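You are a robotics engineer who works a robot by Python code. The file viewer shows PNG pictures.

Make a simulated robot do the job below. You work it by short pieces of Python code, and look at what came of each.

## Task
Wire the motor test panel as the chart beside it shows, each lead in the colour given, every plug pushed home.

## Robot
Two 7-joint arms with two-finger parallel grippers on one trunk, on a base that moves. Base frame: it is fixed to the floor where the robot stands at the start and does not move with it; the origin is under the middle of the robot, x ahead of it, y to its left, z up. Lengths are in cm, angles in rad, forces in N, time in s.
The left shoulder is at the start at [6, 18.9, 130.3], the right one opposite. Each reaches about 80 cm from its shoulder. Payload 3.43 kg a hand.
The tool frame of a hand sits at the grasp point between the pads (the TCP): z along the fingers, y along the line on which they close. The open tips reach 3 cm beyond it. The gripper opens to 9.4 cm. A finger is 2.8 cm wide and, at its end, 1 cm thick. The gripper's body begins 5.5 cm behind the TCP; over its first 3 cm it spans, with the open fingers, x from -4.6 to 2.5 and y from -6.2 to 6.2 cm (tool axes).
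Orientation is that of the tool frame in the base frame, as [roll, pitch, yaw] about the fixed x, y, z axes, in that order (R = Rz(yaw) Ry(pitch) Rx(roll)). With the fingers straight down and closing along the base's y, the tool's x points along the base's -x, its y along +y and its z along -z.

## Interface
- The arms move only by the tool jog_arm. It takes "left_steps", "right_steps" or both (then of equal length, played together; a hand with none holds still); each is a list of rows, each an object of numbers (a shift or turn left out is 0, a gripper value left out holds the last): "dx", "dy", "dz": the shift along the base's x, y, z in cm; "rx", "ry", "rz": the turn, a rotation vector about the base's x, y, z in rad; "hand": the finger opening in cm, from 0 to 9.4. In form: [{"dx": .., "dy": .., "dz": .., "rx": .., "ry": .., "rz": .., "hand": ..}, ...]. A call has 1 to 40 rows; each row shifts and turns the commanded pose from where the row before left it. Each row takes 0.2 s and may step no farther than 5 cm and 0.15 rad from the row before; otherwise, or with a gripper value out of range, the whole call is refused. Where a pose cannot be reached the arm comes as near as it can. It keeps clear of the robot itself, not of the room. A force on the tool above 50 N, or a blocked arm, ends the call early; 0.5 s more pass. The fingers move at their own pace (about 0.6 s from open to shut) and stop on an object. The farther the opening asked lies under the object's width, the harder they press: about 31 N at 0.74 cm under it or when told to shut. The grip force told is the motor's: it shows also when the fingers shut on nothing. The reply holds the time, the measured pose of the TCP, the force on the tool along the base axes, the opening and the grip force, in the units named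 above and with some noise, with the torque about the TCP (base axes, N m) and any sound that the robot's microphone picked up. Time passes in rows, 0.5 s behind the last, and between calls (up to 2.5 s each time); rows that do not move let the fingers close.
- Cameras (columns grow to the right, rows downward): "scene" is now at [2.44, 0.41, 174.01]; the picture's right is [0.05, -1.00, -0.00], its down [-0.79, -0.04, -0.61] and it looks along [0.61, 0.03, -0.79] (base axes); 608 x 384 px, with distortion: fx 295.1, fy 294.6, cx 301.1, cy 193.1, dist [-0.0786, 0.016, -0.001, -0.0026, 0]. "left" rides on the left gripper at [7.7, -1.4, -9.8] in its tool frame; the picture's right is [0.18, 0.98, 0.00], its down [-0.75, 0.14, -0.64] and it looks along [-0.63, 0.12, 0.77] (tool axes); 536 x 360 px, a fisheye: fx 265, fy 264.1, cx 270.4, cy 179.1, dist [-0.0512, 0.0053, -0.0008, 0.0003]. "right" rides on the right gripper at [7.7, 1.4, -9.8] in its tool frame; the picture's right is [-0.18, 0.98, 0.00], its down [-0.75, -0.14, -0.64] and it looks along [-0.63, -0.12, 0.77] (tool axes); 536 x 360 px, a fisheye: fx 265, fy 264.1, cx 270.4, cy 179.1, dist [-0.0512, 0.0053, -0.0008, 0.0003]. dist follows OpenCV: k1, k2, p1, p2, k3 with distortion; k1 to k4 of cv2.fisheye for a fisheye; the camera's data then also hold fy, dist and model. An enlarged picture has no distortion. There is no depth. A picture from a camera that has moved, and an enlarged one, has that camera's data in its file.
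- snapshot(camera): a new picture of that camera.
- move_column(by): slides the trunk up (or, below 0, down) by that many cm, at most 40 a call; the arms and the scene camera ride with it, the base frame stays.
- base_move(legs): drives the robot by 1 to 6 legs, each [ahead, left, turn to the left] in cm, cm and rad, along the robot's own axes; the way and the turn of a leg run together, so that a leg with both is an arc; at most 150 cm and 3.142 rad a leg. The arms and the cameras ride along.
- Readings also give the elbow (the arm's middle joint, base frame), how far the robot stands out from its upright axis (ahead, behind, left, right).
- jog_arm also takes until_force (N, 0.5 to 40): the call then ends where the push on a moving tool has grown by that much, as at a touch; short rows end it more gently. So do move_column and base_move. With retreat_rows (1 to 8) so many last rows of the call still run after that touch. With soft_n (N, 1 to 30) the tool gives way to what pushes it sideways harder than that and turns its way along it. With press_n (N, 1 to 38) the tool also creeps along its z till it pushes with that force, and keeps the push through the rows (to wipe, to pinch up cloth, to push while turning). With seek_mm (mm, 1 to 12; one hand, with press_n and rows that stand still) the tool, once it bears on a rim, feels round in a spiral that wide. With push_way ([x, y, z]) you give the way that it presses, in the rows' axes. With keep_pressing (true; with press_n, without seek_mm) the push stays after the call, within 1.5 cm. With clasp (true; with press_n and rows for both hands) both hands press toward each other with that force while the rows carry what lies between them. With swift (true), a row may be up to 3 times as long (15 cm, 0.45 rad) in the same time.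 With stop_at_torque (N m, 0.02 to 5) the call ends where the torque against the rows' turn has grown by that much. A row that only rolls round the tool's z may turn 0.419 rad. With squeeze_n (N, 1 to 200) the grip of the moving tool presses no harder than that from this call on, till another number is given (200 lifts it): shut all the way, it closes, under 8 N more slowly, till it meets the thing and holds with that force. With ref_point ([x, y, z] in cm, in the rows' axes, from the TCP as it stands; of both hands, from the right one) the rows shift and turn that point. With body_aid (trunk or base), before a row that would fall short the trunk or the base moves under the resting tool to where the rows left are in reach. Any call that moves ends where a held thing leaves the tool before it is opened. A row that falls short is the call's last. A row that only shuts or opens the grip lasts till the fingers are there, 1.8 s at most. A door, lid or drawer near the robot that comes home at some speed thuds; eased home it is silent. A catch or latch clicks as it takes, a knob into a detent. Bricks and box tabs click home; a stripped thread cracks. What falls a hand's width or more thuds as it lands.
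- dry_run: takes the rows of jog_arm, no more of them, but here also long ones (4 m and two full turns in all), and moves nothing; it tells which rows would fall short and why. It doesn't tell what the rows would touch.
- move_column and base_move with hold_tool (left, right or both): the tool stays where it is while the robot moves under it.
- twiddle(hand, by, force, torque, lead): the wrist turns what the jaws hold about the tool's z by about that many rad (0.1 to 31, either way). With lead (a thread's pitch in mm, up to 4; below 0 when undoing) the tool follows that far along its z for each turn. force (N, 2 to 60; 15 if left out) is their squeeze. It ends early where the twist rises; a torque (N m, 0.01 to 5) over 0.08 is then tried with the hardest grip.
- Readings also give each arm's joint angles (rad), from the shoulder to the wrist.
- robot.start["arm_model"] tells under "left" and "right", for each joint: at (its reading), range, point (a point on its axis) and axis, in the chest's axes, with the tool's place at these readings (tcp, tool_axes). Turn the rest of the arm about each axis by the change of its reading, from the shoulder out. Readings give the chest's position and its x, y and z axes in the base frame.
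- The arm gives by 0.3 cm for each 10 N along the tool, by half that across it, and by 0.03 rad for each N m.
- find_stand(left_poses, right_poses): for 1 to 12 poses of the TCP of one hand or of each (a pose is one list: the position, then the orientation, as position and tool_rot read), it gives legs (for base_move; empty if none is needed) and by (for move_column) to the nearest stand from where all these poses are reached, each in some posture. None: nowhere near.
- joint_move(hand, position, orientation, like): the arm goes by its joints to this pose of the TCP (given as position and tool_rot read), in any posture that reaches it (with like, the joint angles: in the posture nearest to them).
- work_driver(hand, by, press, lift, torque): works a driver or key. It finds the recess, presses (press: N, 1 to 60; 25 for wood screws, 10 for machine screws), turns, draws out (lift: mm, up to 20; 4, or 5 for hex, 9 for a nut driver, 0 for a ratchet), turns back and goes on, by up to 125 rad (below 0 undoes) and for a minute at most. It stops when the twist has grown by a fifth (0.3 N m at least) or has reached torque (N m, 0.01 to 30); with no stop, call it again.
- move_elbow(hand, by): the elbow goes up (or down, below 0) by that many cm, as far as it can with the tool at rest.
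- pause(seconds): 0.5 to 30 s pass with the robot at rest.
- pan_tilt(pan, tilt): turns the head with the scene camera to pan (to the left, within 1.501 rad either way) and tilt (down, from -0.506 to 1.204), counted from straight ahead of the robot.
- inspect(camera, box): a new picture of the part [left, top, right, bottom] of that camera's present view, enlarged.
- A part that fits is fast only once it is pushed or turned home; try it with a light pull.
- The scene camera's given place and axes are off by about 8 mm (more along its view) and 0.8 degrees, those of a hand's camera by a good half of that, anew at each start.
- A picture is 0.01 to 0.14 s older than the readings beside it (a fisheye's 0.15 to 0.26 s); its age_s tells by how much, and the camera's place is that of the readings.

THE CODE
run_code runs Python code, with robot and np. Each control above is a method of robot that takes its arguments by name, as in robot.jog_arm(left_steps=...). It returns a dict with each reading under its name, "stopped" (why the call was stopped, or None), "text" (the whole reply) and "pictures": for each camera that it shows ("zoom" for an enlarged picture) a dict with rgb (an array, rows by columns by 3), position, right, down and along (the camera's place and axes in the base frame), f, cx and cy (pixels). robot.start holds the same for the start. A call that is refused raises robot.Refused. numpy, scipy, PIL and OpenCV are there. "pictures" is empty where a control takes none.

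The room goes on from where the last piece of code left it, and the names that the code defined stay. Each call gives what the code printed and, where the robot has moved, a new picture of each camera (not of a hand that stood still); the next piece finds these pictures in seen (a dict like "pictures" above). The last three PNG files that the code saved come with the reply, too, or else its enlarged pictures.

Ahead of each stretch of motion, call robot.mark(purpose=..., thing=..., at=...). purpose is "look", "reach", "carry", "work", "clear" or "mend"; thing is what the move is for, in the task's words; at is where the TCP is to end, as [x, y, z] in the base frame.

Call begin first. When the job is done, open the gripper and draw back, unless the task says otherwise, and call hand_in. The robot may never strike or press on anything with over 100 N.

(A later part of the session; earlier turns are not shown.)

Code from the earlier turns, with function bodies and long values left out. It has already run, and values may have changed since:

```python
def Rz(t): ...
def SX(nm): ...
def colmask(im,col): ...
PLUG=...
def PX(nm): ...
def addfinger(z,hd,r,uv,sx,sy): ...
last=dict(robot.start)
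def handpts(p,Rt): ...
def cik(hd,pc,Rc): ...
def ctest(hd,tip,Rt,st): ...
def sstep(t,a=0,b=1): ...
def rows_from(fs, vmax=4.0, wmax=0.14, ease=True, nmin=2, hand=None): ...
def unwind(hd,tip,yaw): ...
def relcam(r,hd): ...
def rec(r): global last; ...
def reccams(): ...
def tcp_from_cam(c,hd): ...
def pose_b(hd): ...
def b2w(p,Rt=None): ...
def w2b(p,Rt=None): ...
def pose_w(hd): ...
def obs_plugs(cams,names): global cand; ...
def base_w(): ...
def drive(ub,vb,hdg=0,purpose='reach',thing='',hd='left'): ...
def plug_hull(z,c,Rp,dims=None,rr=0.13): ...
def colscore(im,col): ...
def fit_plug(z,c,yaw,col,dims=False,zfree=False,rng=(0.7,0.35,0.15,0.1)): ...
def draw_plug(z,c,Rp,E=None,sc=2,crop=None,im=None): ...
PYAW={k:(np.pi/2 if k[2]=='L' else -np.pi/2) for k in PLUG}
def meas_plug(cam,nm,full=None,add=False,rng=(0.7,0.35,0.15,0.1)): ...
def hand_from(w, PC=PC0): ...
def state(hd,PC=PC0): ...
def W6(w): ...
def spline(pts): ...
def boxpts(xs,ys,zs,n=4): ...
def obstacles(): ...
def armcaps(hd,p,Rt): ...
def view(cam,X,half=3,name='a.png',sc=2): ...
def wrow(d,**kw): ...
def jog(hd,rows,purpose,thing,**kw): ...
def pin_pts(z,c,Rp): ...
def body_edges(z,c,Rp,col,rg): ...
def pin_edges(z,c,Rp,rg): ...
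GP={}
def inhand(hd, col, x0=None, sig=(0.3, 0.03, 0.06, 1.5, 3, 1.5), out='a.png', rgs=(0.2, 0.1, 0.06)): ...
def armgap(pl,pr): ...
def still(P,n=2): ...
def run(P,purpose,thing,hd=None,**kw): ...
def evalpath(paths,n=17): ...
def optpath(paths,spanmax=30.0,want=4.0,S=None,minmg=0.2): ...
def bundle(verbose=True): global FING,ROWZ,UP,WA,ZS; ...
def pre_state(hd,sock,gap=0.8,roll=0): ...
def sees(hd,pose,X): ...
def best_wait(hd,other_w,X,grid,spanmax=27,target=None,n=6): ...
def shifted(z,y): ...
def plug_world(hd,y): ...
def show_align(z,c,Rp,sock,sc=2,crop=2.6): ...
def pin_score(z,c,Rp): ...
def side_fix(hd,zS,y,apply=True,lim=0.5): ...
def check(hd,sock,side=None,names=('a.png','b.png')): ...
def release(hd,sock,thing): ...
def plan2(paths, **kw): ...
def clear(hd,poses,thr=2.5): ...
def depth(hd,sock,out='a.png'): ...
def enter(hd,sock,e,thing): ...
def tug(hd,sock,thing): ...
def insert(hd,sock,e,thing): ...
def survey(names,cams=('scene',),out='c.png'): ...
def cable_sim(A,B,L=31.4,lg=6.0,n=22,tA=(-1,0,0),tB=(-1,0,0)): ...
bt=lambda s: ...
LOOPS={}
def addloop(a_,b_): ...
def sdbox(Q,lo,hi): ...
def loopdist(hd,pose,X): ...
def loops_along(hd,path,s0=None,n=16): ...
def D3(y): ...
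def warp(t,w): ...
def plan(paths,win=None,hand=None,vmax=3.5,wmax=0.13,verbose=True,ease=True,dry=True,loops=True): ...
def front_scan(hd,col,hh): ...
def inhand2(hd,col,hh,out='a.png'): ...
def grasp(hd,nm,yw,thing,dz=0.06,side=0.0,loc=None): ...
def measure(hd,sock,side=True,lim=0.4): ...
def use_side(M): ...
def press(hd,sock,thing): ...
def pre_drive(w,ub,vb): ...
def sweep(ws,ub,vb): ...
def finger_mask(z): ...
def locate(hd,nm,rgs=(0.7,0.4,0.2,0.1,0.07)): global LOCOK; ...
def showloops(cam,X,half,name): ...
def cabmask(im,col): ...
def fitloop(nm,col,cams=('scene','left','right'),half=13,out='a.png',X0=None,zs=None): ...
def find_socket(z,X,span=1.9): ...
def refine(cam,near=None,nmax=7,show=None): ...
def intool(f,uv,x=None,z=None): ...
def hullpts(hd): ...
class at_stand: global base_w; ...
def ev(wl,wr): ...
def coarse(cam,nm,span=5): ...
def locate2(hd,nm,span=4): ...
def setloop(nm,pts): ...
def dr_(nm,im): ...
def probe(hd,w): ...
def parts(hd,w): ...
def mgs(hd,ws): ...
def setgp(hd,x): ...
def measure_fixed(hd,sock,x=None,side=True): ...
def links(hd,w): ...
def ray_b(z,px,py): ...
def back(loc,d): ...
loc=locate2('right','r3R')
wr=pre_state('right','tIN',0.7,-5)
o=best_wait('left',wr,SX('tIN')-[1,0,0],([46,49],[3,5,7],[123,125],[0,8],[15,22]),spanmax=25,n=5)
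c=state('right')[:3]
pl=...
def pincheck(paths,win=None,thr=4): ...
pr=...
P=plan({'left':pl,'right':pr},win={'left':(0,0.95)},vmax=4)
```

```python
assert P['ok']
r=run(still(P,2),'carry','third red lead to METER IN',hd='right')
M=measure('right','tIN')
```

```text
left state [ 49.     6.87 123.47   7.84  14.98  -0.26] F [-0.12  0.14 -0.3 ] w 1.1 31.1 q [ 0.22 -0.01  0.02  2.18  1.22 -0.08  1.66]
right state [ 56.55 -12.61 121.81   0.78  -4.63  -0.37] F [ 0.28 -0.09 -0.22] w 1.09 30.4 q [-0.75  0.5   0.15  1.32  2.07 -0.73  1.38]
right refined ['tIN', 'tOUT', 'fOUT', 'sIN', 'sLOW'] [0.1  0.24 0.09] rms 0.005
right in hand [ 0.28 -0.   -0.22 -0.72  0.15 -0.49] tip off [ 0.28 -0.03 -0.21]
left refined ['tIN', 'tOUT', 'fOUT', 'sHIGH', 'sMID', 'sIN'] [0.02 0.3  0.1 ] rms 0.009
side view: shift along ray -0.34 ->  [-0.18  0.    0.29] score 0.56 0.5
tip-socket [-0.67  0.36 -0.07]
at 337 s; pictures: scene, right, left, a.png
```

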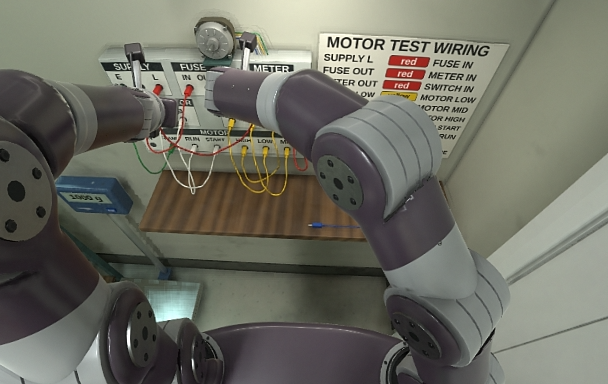

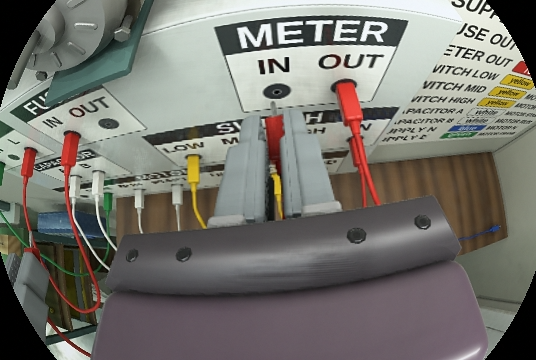

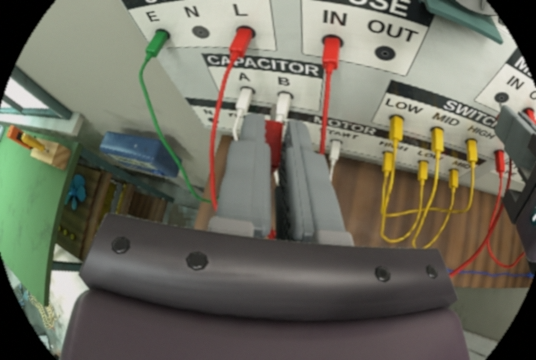

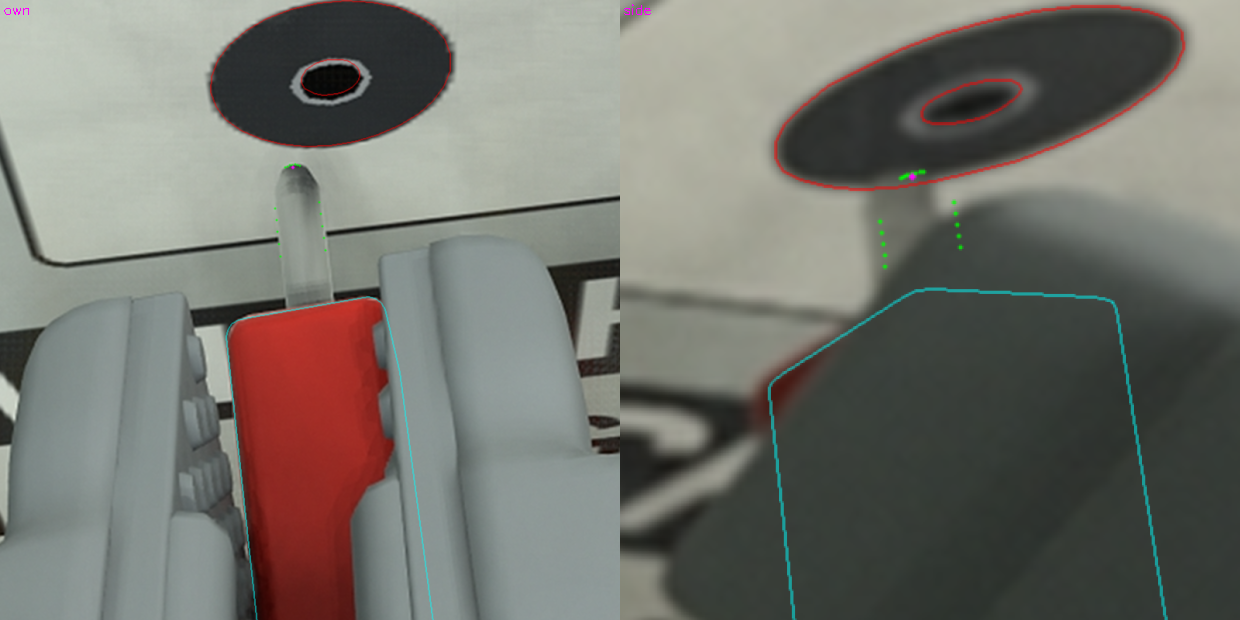

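```python
ok=insert('right','tIN',M['e']+[0.05,0,-0.09],'red plug in METER IN')
```

```text
right state [ 57.95 -12.76 121.92   1.04  -4.45  -0.51] F [-2.31  2.87 -0.8 ] w 1.09 31.0 q [-0.72  0.52  0.13  1.28  2.1  -0.71  1.32]
right refined ['tIN', 'tOUT', 'fOUT', 'sIN', 'sLOW'] [-0.05  0.02  0.09] rms 0.006
tip-socket [ 0.57 -0.    0.04]
right state [ 58.5  -12.81 121.9    1.3   -4.34  -0.96] F [-7.31  4.01  0.1 ] w 1.09 30.0 q [-0.71  0.56  0.11  1.25  2.14 -0.7   1.27]
STOPPED stopped in row 10 (right hand): the force on the tool changed by as much as was asked; the commanded pose now lies on the row's line, as far along as the tool got
['heard: snap', "stopped in row 10 (right hand): the force on the tool changed by as much as was asked; the commanded pose now lies on the row's line, as far along as the tool got"]
right state [ 58.62 -12.85 121.87   1.13  -4.75  -0.44] F [ 0.41  4.65 -0.13] w 1.09 30.6 q [-0.71  0.54  0.12  1.26  2.11 -0.71  1.3 ]
right refined ['tOUT', 'fOUT', 'sLOW', 'fIN', 'cB'] [0.06 0.08 0.13] rms 0.004
tip-socket [ 1.36 -0.01  0.03]
HOME
at 342 s; pictures: scene, right, a.png
```

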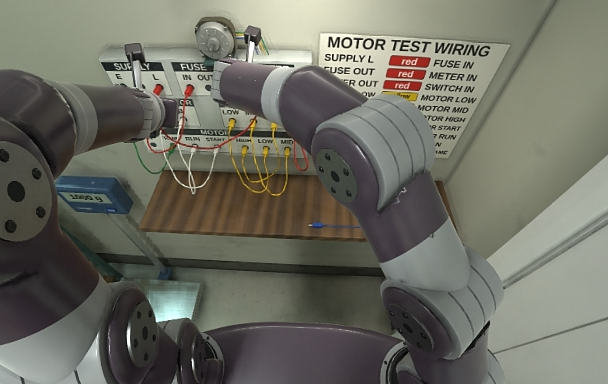

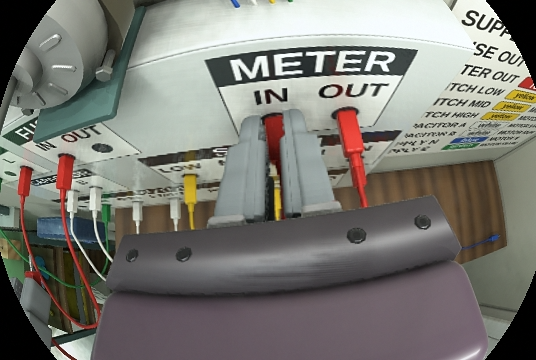

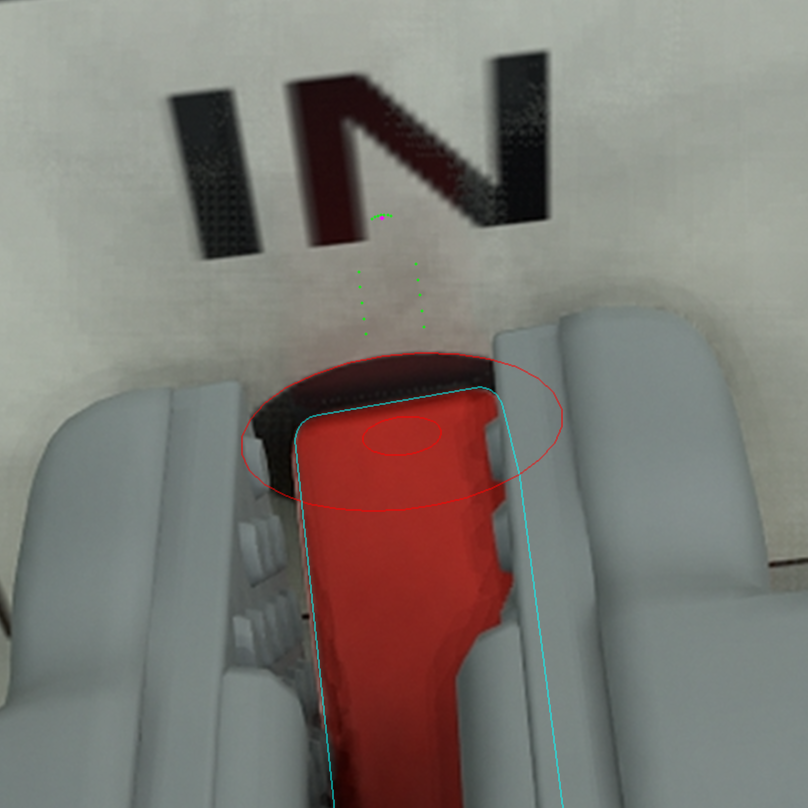

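```python
r=jog('right',[wrow([-0.1,0,0]),dict(dx=0),dict(dx=0)],'work','red plug in METER IN',until_force=3.5)
e=depth('right','tIN')
JUST={'right':'tIN'}
s=state('right')
for ro in (10,13,16):
    probe('left',pre_state('left','fOUT',-1.4,ro))
wl=pre_state('left','fOUT',0.7,13)
pr=[s+[-2.6,0,1.8,0,0,0],[51.5,-13.3,126.3,0,-6,0],[49,-17,125.5,0,-9,0],[48.5,-22,124,0,-10,0]]
pl=[[49.5,2.5,123.8,5,15,0],[52,0.3,123.3,1,14,0],[54.8,0.3,122.2,0,13,0],wl]
P=plan({'left':pl,'right':pr},win={'right':(0,0.75),'left':(0.3,1)},vmax=3.2); pincheck({'left':pl},{'left':(0.3,1)})
print(sees('right',hand_from(W6(pr[-1])),SX('fOUT')-[1,0,0]))
```

```text
right state [ 58.6  -12.81 121.86   1.17  -4.59  -0.14] F [2.9  4.65 0.82] w 1.09 31.2 q [-0.71  0.54  0.13  1.26  2.1  -0.7   1.31]
right refined ['tOUT', 'fOUT', 'sIN', 'sLOW', 'fIN'] [0.08 0.03 0.11] rms 0.006
tip-socket [ 1.36 -0.03  0.02]
left [ 58.8   0.3 121.8   0.6  10.   -0.9] mg 0.45 {'fing/panel': 0.6, 'fing/fIN': 1.3} {}
left [ 58.8   0.3 121.8   0.6  13.   -0.9] mg 0.53 {'fing/panel': 0.6, 'fing/fIN': 1.4} {}
left [ 58.8   0.3 121.8   0.7  16.   -0.9] mg 0.52 {'cam/shaft': 2.3, 'fing/panel': 0.6, 'fing/fIN': 1.6} {}
clear {'left': {'fing/fIN': 1.9}, 'right': {'fing/panel': 0.7, 'fing/tOUT': 1.0}} gap 3.7 (t 0.47) margins 0.34 0.42 span 23.8 rows 9 every row is in reach
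pin left {'pL-fIN': (2.8, [52.5, 4.3, 123.6])}
(True, array([55.18, 91.52]))
at 343 s; pictures: scene, a.png
```

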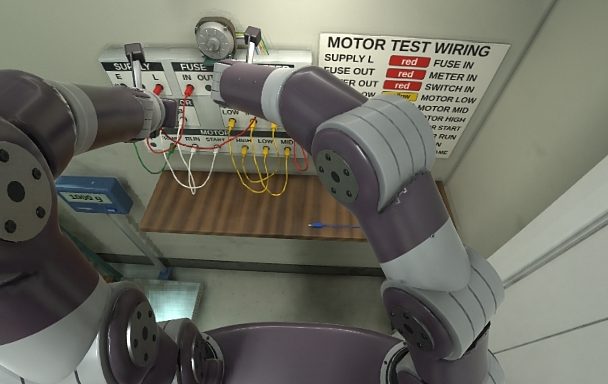

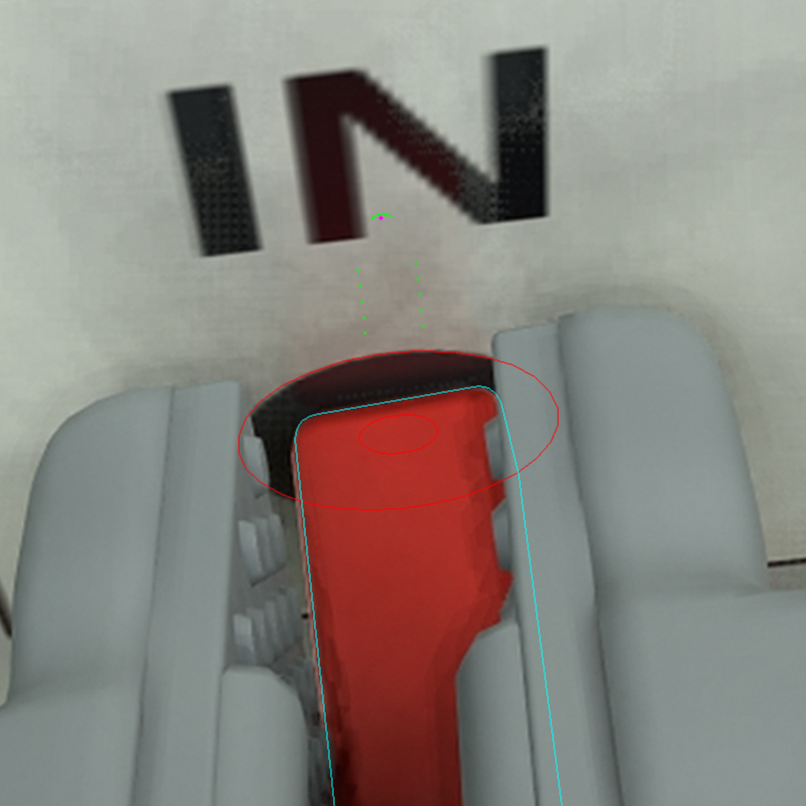

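```python
release('right','tIN','red plug in METER IN')
P=plan({'left':pl,'right':pr},win={'right':(0,0.75),'left':(0.3,1)},vmax=3.2,verbose=False)
r=run(still(P,2),'carry','third red lead to FUSE OUT',hd='left'); JUST={}
M=measure('left','fOUT')
```

```text
right state [ 58.81 -12.81 121.91   1.38  -4.6   -0.3 ] F [-0.58 -0.06 -0.09] w 2.19 0.1 q [-0.71  0.55  0.12  1.26  2.1  -0.7   1.3 ]
left state [ 56.65   0.21 121.79   0.63  13.    -0.91] F [ 0.5  -0.12 -0.06] w 1.1 31.2 q [ 0.07  0.27 -0.1   2.03  1.39 -0.09  1.53]
right state [ 48.12 -22.3  124.02  -0.2  -10.44   0.09] F [-0.25 -0.05 -0.01] w 2.19 0.1 q [-0.75  0.06  0.27  1.76  1.92 -0.74  1.49]
left refined ['fOUT', 'fIN', 'pL', 'pN', 'tIN'] [ 0.12  0.16 -0.07] rms 0.005
left in hand [ 0.24 -0.01 -0.08  1.4   4.31  0.77] tip off [0.24 0.02 0.13]
right refined ['fOUT', 'fIN', 'sLOW', 'pL', 'tIN', 'cB'] [-0.02 -0.06  0.07] rms 0.009
side view: shift along ray 0.04 ->  [ 0.02  0.   -0.03] score 0.61 0.5
tip-socket [-0.59  0.07  0.05]
at 347 s; pictures: scene, right, left, a.png
```

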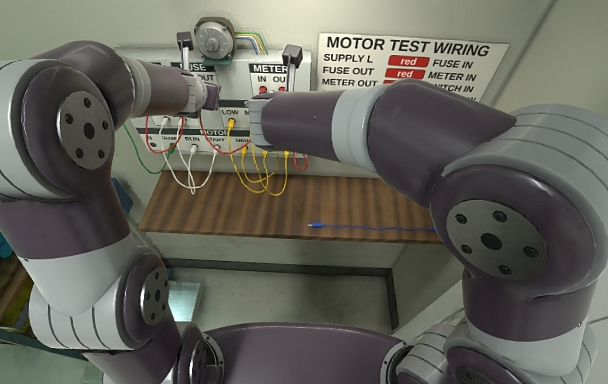

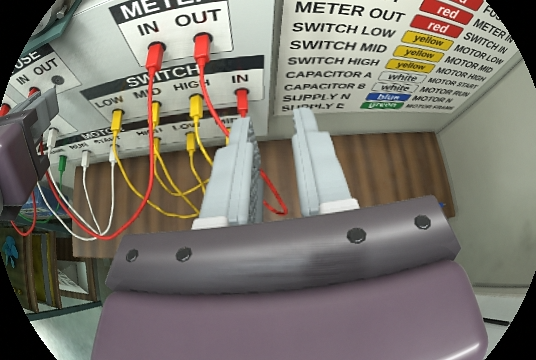

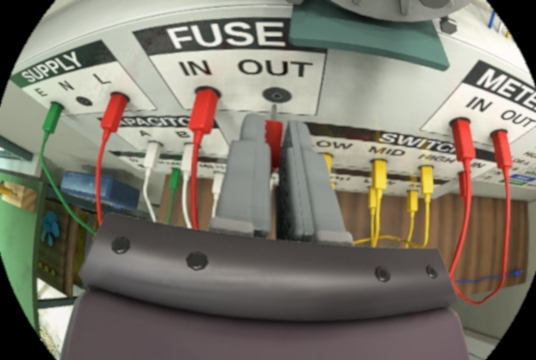

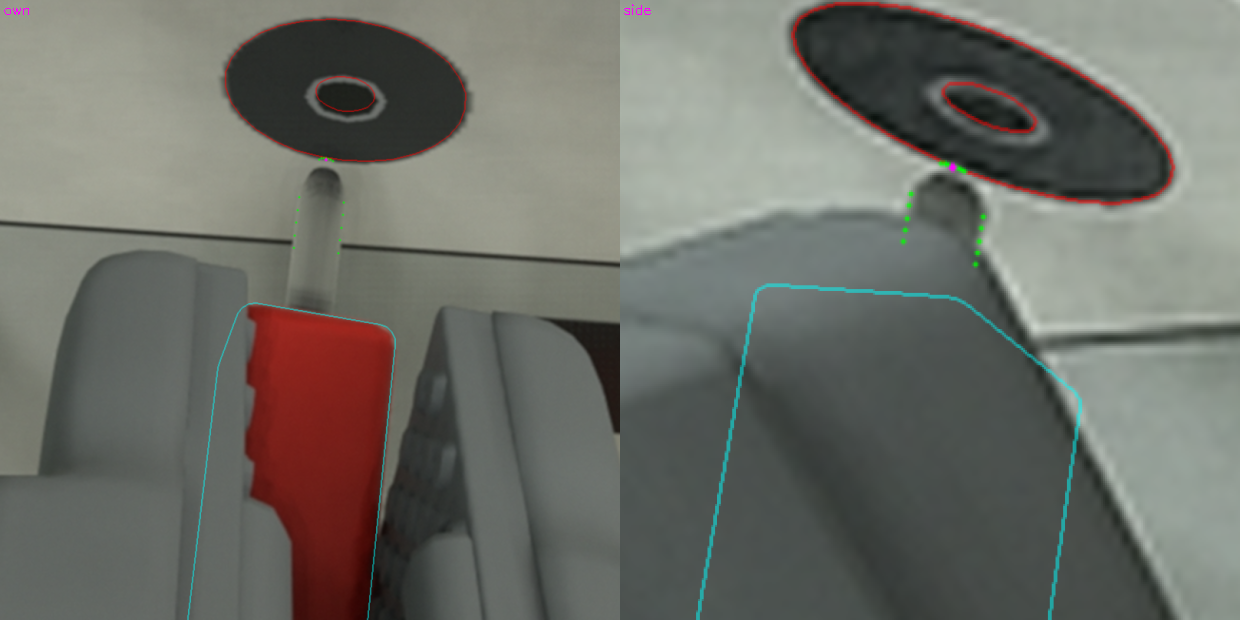

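```python
M=measure_fixed('left','fOUT',[0.24,-0.01,-0.08,0.8,1.3,0.5])
print(robot.dry_run(left_steps=[wrow([0.3,0,0])]*9)['text'])
u0,v0,t0=base_w(); zc=last['chest position'][2]
for du in (0,1,2,2.5):
    p,Rt=hand_from(state('left')+[du,0,0,0,0,0]); print(du,np.round(cik('left',Rz(-t0)@(p-[u0,v0,zc]),Rz(-t0)@Rt)[0],2))
```

```text
left refined ['fOUT', 'fIN', 'pL', 'pN', 'tIN'] [ 0.12  0.16 -0.07] rms 0.005
right refined ['fOUT', 'fIN', 'sLOW', 'pL', 'tIN', 'cB'] [-0.02 -0.06  0.07] rms 0.008
tip-socket [-0.59  0.1  -0.09]
every row is in reach
0 [ 0.05  0.16  0.12  1.9   1.6  -0.09  1.33]
1 [ 0.05  0.15  0.19  1.82  1.82 -0.09  1.11]
2 [ 0.05  0.25  0.06  1.85  1.81 -0.09  1.11]
2.5 [ 0.05  0.19  0.19  1.76  2.01 -0.1   0.92]
at 347 s; pictures: scene, a.png
```

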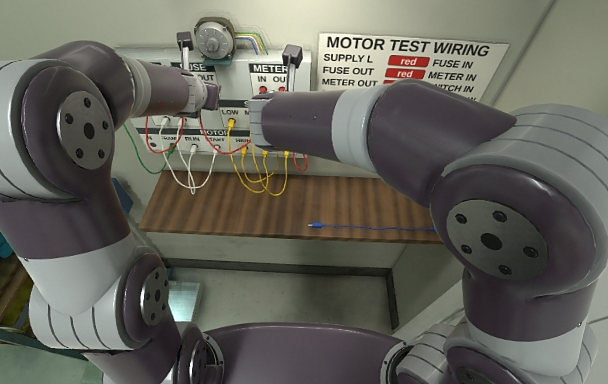

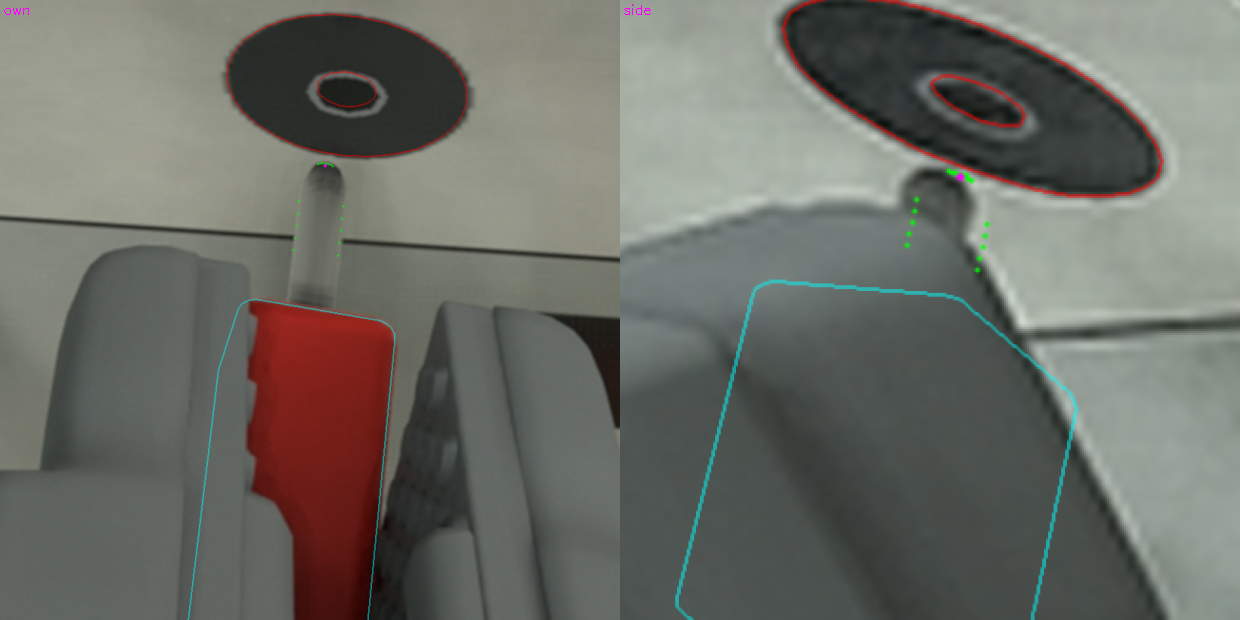

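```python
ok=insert('left','fOUT',M['e']+[-0.04,0,0.06],'red plug in FUSE OUT')
```

```text
left state [ 57.92   0.07 121.75   0.67  12.99  -1.08] F [-2.81 -0.54 -2.4 ] w 1.1 31.3 q [ 0.06  0.34 -0.17  2.02  1.62 -0.09  1.31]
left refined ['fOUT', 'fIN', 'pL', 'pN', 'tIN'] [ 0.03  0.22 -0.02] rms 0.006
tip-socket [ 0.59  0.02 -0.09]
left state [ 58.77   0.15 121.75   0.66  13.04  -1.36] F [-8.1   0.05  1.6 ] w 1.1 30.9 q [ 0.06  0.38 -0.2   1.98  1.85 -0.09  1.08]
STOPPED stopped in row 11 (left hand): the force on the tool changed by as much as was asked; the commanded pose now lies on the row's line, as far along as the tool got
['heard: snap', "stopped in row 11 (left hand): the force on the tool changed by as much as was asked; the commanded pose now lies on the row's line, as far along as the tool got"]
left state [ 58.72   0.13 121.69   0.62  13.    -1.14] F [0.92 0.61 2.13] w 1.1 30.6 q [ 0.06  0.37 -0.19  1.99  1.77 -0.09  1.15]
left refined ['fIN', 'pL', 'pN', 'tIN', 'sMID'] [0.08 0.14 0.02] rms 0.006
tip-socket [ 1.44  0.01 -0.09]
HOME
at 353 s; pictures: scene, left, a.png
```

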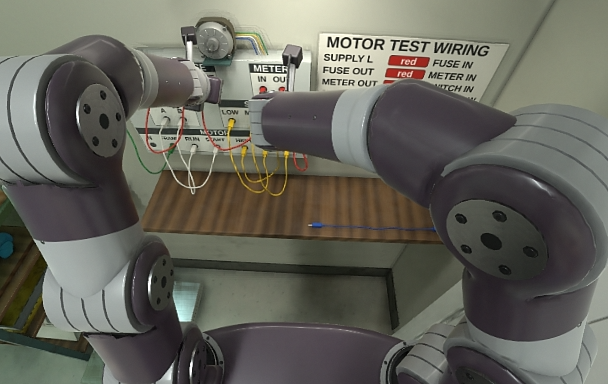

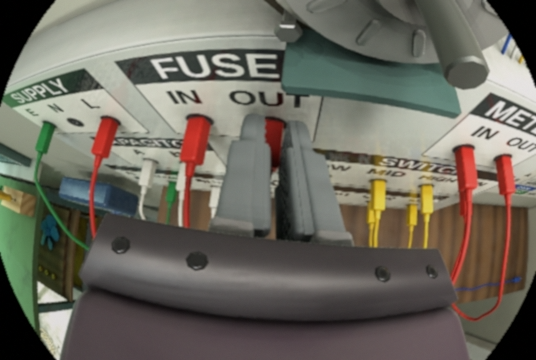

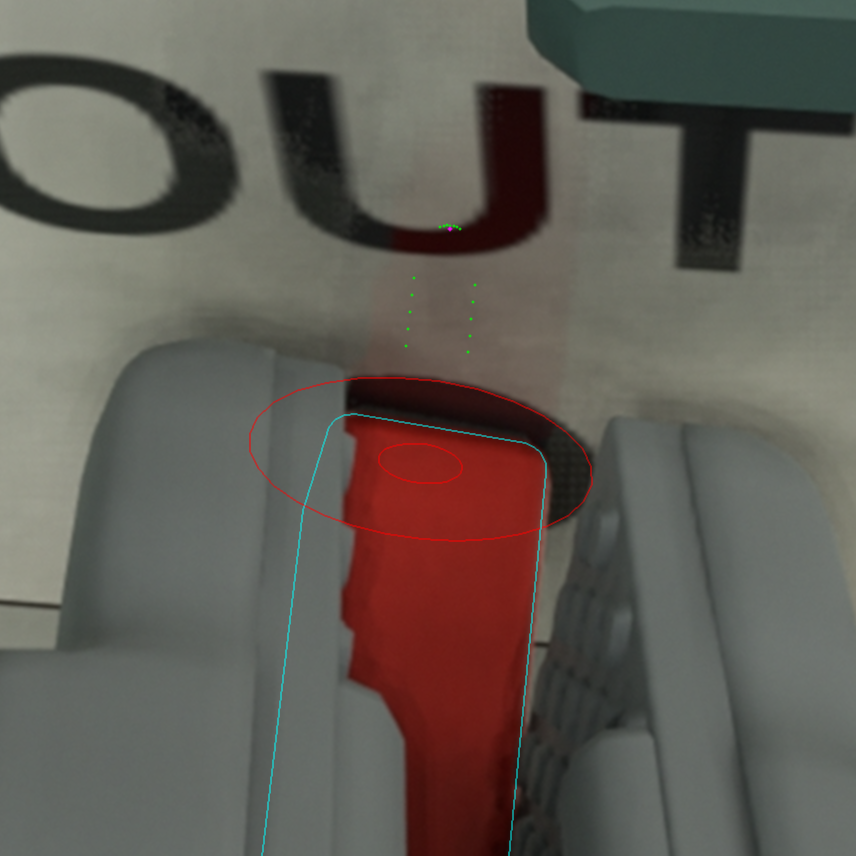

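```python
r=jog('left',[wrow([-0.08,0,0]),dict(dx=0),dict(dx=0)],'work','red plug in FUSE OUT',until_force=3.5)
e=depth('left','fOUT')
setloop('fOUT-tIN',np.array([[56.7,0.3,121.74],[53.7,0.2,121.1],[50.8,-0.2,119.9],[48.2,-1.3,118.3],[46.3,-3.5,116.9],[45.6,-6.2,116.4],[46.3,-9,116.9],[48.2,-11.2,118.3],[50.8,-12.3,119.9],[53.7,-12.6,121.1],[56.7,-12.73,121.74]]))
fitloop('fOUT-tIN','r',cams=('scene','right'),out='a.png',half=10)
survey(['b1L','b1R'],cams=('scene','right'))
JUST={'left':'fOUT'}
s=state('left'); c=PX('b1L'); dr=D3(PYAW['b1L'])
pl=[s+[-2.6,0,1.8,0,1,0],[50,-0.5,126,2,15,0],[43,-6,123.5,6,15,0],[40,-15,112,18,12,0],[40.5,-24,99,48,5,0],[43.5,-28,91,72,0,0],[*(c-1.0*dr+[-0.3,0,1.9]),79]]
pr=[[47,-34,123,-3,-10,0],[46.5,-52,117,-14,-10,0],[47,-59.5,111,-24,-8,0]]
P=plan({'left':pl,'right':pr},win={'right':(0,0.75)},vmax=4)
```

```text
left state [ 58.73   0.13 121.69   0.64  12.94  -1.09] F [2.61 0.58 2.32] w 1.1 30.5 q [ 0.06  0.36 -0.18  1.99  1.75 -0.09  1.18]
left refined ['fIN', 'pL', 'pN', 'tIN', 'sMID'] [0.07 0.14 0.03] rms 0.006
tip-socket [ 1.44  0.01 -0.09]
fOUT-tIN [[56.7, 0.3, 121.7], [53.6, 0.3, 121.0], [50.8, -0.4, 119.7], [48.2, -1.6, 118.3], [46.2, -3.6, 116.8], [45.7, -6.6, 116.3], [46.6, -9.6, 117.0], [48.5, -11.7, 118.4], [51.0, -12.4, 120.1], [54.0, -12.6, 121.4]]
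scene b1L [ 45.29 -27.19] [-0.18 -0.07] 90.3 0.012 
scene b1R [ 45.49 -63.44] [-0.05 -0.04] -90.7 0.007 
right b1L [ 44.96 -27.34] [-0.33 -0.15] 55.9 0.063 BAD
right b1R [ 45.64 -63.26] [0.16 0.18] -90.8 0.005 
clear {'left': {'cam/shaft': 2.4, 'fing/panel': 0.6, 'fing/fIN': 1.5}, 'right': {}} gap 4.4 (t 0.90) margins 0.13 0.21 span 41.5 rows 20 every row is in reach
  loop left fOUT-tIN f0.5 . . . . . . . . . . . . . . .
at 354 s; pictures: scene, a.png, c.png
```

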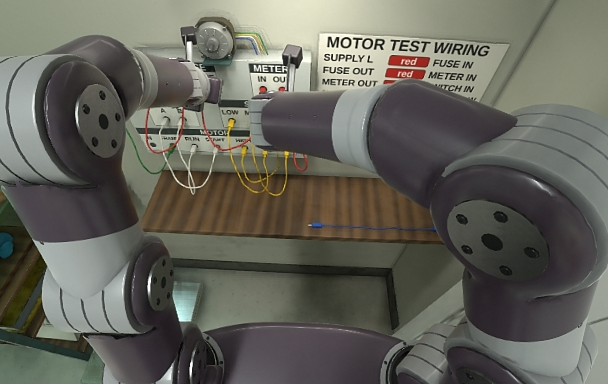

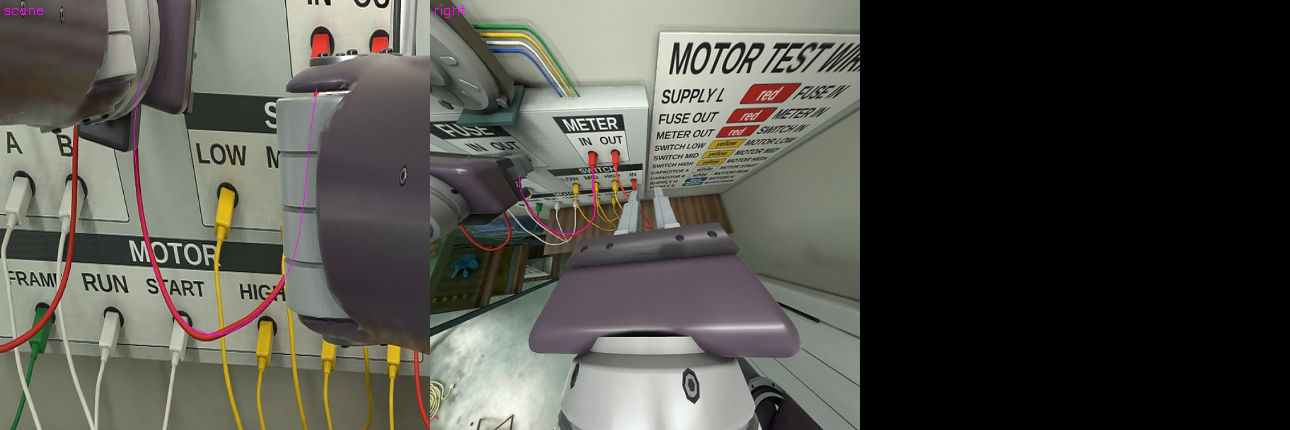

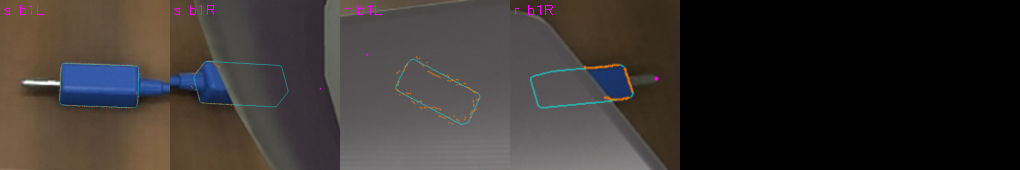

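```python
assert P['ok']
release('left','fOUT','red plug in FUSE OUT')
P=plan({'left':pl,'right':pr},win={'right':(0,0.75)},vmax=4,verbose=False)
r=run(still(P,2),'reach','blue lead, left plug',hd='left'); JUST={}
loc=locate('left','b1L')
showloops('scene',np.array([52,2,112.]),22,'a.png')
```

```text
left state [ 58.57   0.1  121.52   0.65  12.94  -1.64] F [0.75 0.16 0.54] w 2.18 0.1 q [ 0.06  0.36 -0.19  2.    1.77 -0.09  1.15]
left state [ 44.89 -28.05  88.5   78.94   0.24   0.31] F [ 0.24 -0.35  0.36] w 2.18 0.1 q [-0.83  1.59 -0.14  0.78  2.42 -1.61  2.45]
right state [ 46.93 -59.5  111.08 -24.    -8.01  -0.08] F [ 0.02  0.03 -0.17] w 2.19 0.1 q [ 0.24 -0.04  0.56  2.08  0.53 -0.46  2.64]
b1L [ 45.25 -27.28  86.52] moved [-0.04 -0.09] 90.5 0.008 93
at 360 s; pictures: scene, right, left, b.png, a.png
```

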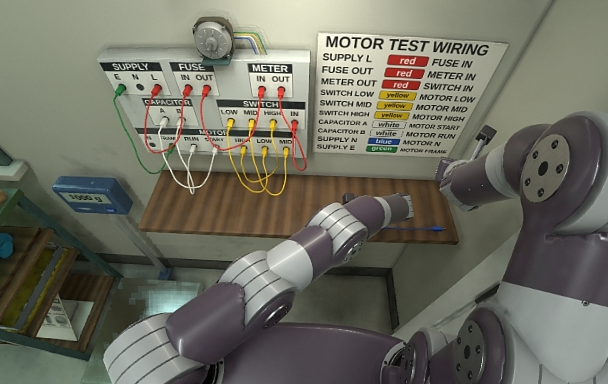

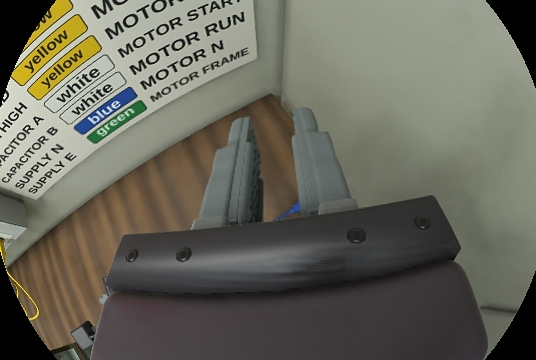

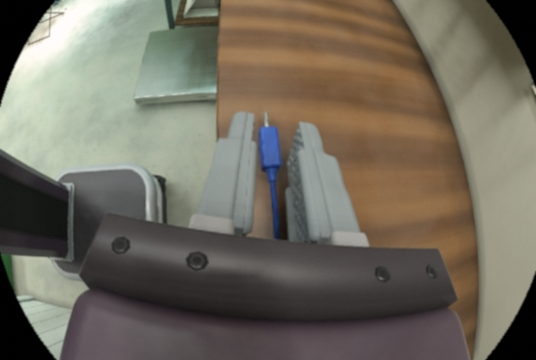

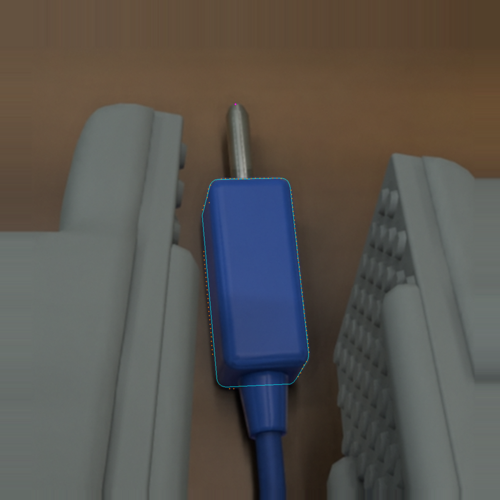

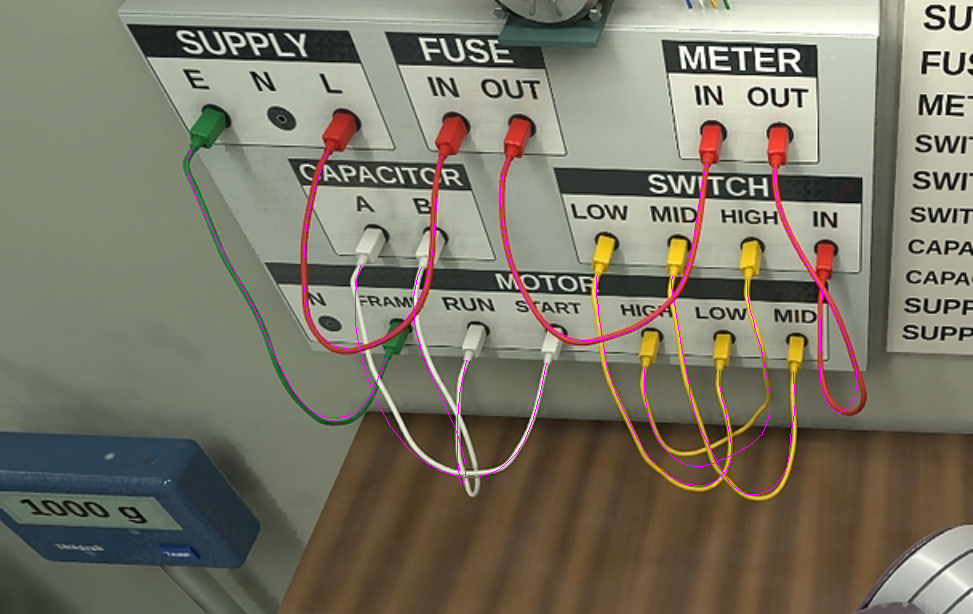

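```python
g=grasp('left','b1L',80,'blue lead, left plug',dz=0.06,loc=back(loc,0.1))
PLUG['b1R']=(45.52,-63.35)
c=state('left')[:3]; cR=PX('b1R'); dr=D3(PYAW['b1R'])
pl=[[*(c+[-0.2,-0.6,2.3]),72],[44,-30.3,91,46,2],[42.8,-32.0,90.7,18,3]]
pr=[[46,-62,99,-48,-4,0],[*(cR-0.3*dr+[0,0,2.0]),-80]]
P=plan({'left':pl,'right':pr},win={'left':(0,.66),'right':(.25,1)},vmax=3.5,wmax=0.14)
```

```text
clear {'left': {}} gap 6.0 (t 0.00) margins 0.33 0.32 span 37.8 rows 3 every row
left state [ 45.27 -27.58  86.58  80.05  -0.27   0.06] F [ 0.02  0.03 -0.09] w 2.18 0.0 q [-0.82  1.67 -0.15  0.69  2.42 -1.62  2.45]
left state [ 45.27 -27.6   86.57  80.04  -0.2    0.1 ] F [0.25 0.32 0.09] w 1.1 30.7 q [-0.82  1.67 -0.15  0.68  2.42 -1.62  2.44]
left in hand [ 0.52 -0.01 -0.05 -0.07  0.82 -0.09] tip off [ 0.52 -0.02 -0.01]
clear {'left': {}, 'right': {}} gap 3.2 (t 1.00) margins 0.33 0.32 span 37.8 rows 14 every row is in reach
at 362 s; pictures: scene, left, a.png
```

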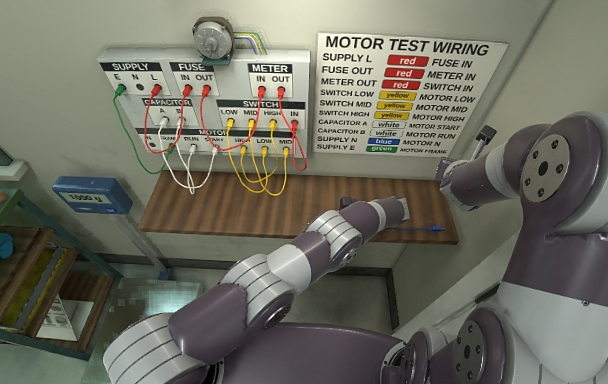

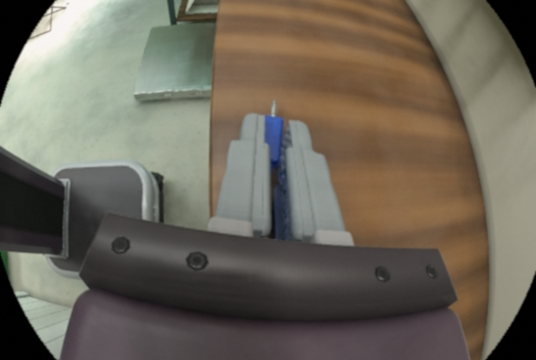

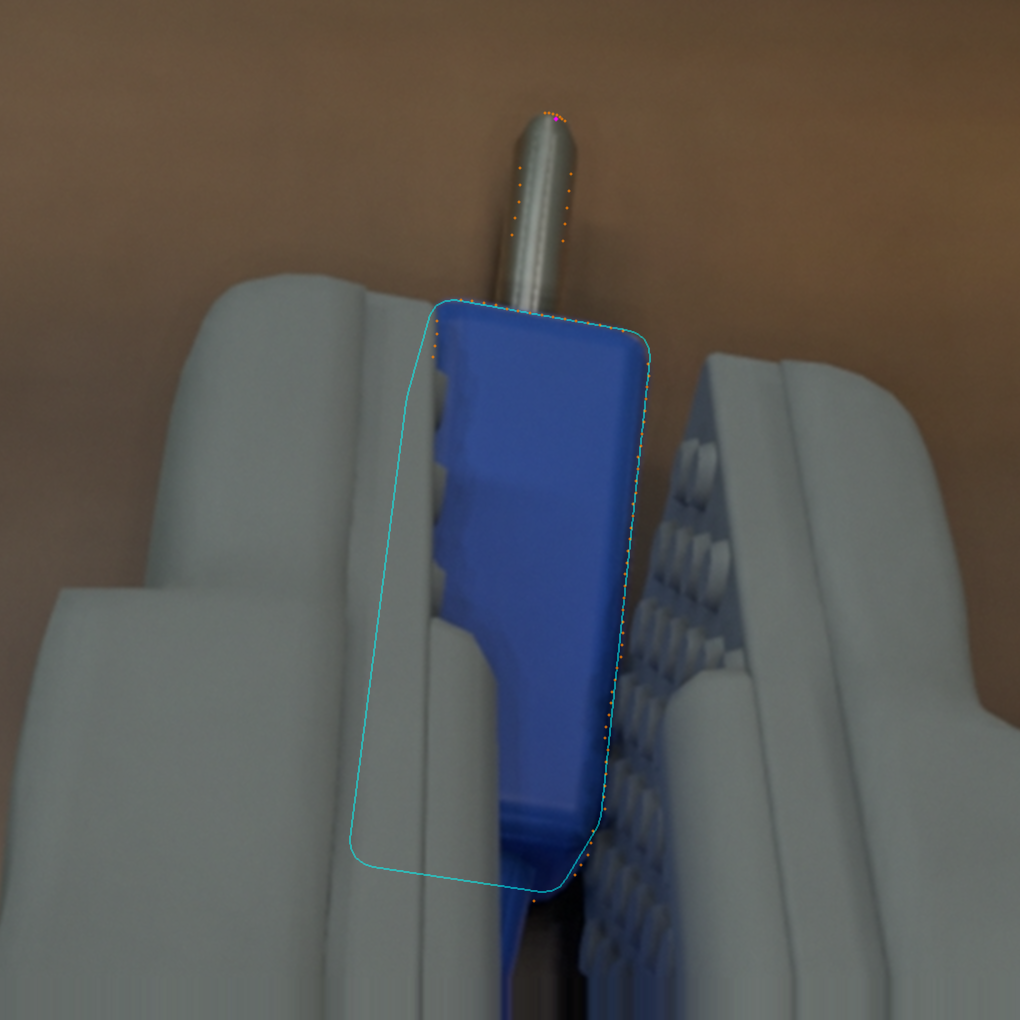

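```python
assert P['ok']
r=run(still(P,2),'reach','blue lead, right plug',hd='right')
loc=locate2('right','b1R')
```

```text
left state [ 42.68 -31.98  90.86  18.18   3.07  -0.33] F [0.12 0.21 0.3 ] w 1.09 30.8 q [-1.    0.94  0.26  1.69  1.54 -0.93  2.76]
right state [ 45.68 -63.05  88.54 -80.04   0.07   0.06] F [ 0.07  0.19 -0.15] w 2.19 0.0 q [ 0.03  0.83  0.6   1.44  1.57 -0.94  2.81]
coarse b1R [ 45.27 -62.65] -65 2.65
b1R [ 45.23 -62.5   86.52] moved [-0.04  0.15] -68.4 0.002 63
at 366 s; pictures: scene, right, left, b.png
```

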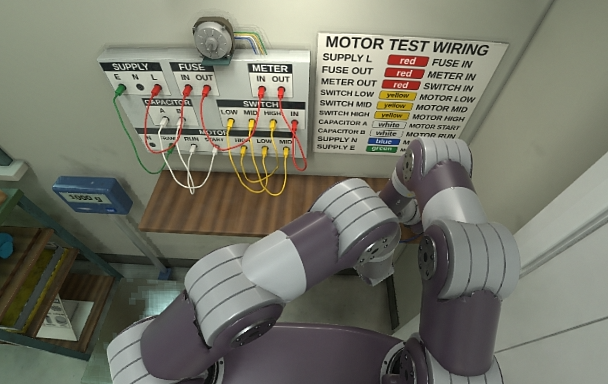

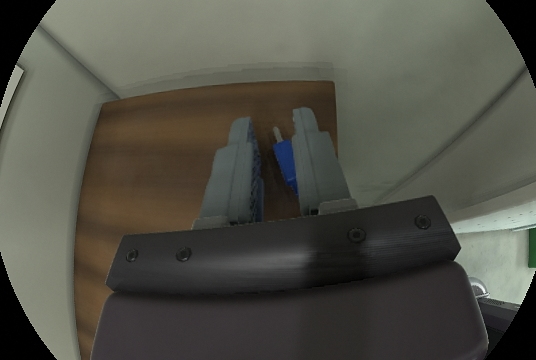

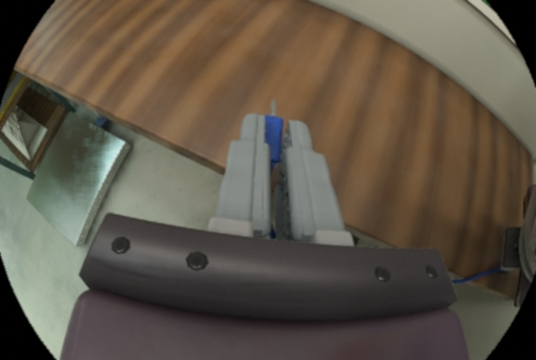

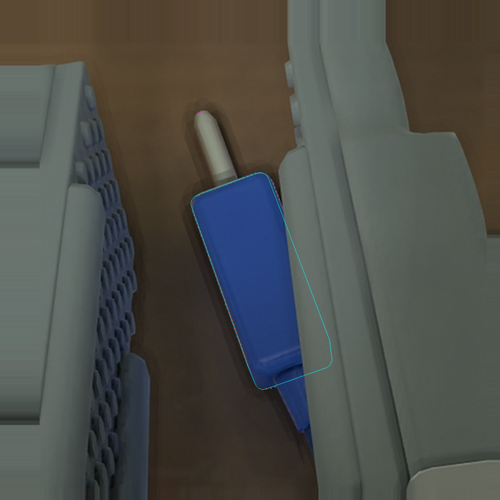

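```python
for yw in (-78,-80,-82): ev(state('left'),[45.15,-62.3,86.5,yw])
g=grasp('right','b1R',-81,'blue lead, right plug',dz=0.0,loc=back(loc,0.08))
```

```text
[1.34 0.52 0.38] {} {}
[1.62 0.52 0.4 ] {} {}
[1.86 0.52 0.41] {} {}
clear {'right': {}} gap 1.8 (t 1.00) margins 0.52 0.40 span 28.6 rows 4 every row
right state [ 44.96 -62.37  86.42 -81.     0.02   0.1 ] F [-0.97 -0.85  2.31] w 2.17 0.1 q [ 0.01  0.89  0.61  1.4   1.58 -0.94  2.85]
right state [ 44.98 -62.35  86.42 -80.97   0.01   0.09] F [ 0.18 -0.43  1.74] w 1.08 31.1 q [ 0.01  0.89  0.61  1.4   1.58 -0.94  2.85]
right in hand [ 0.35  0.01  0.1  -0.95  2.42 -0.53] tip off [ 0.34 -0.02  0.22]
at 368 s; pictures: scene, right, a.png
```

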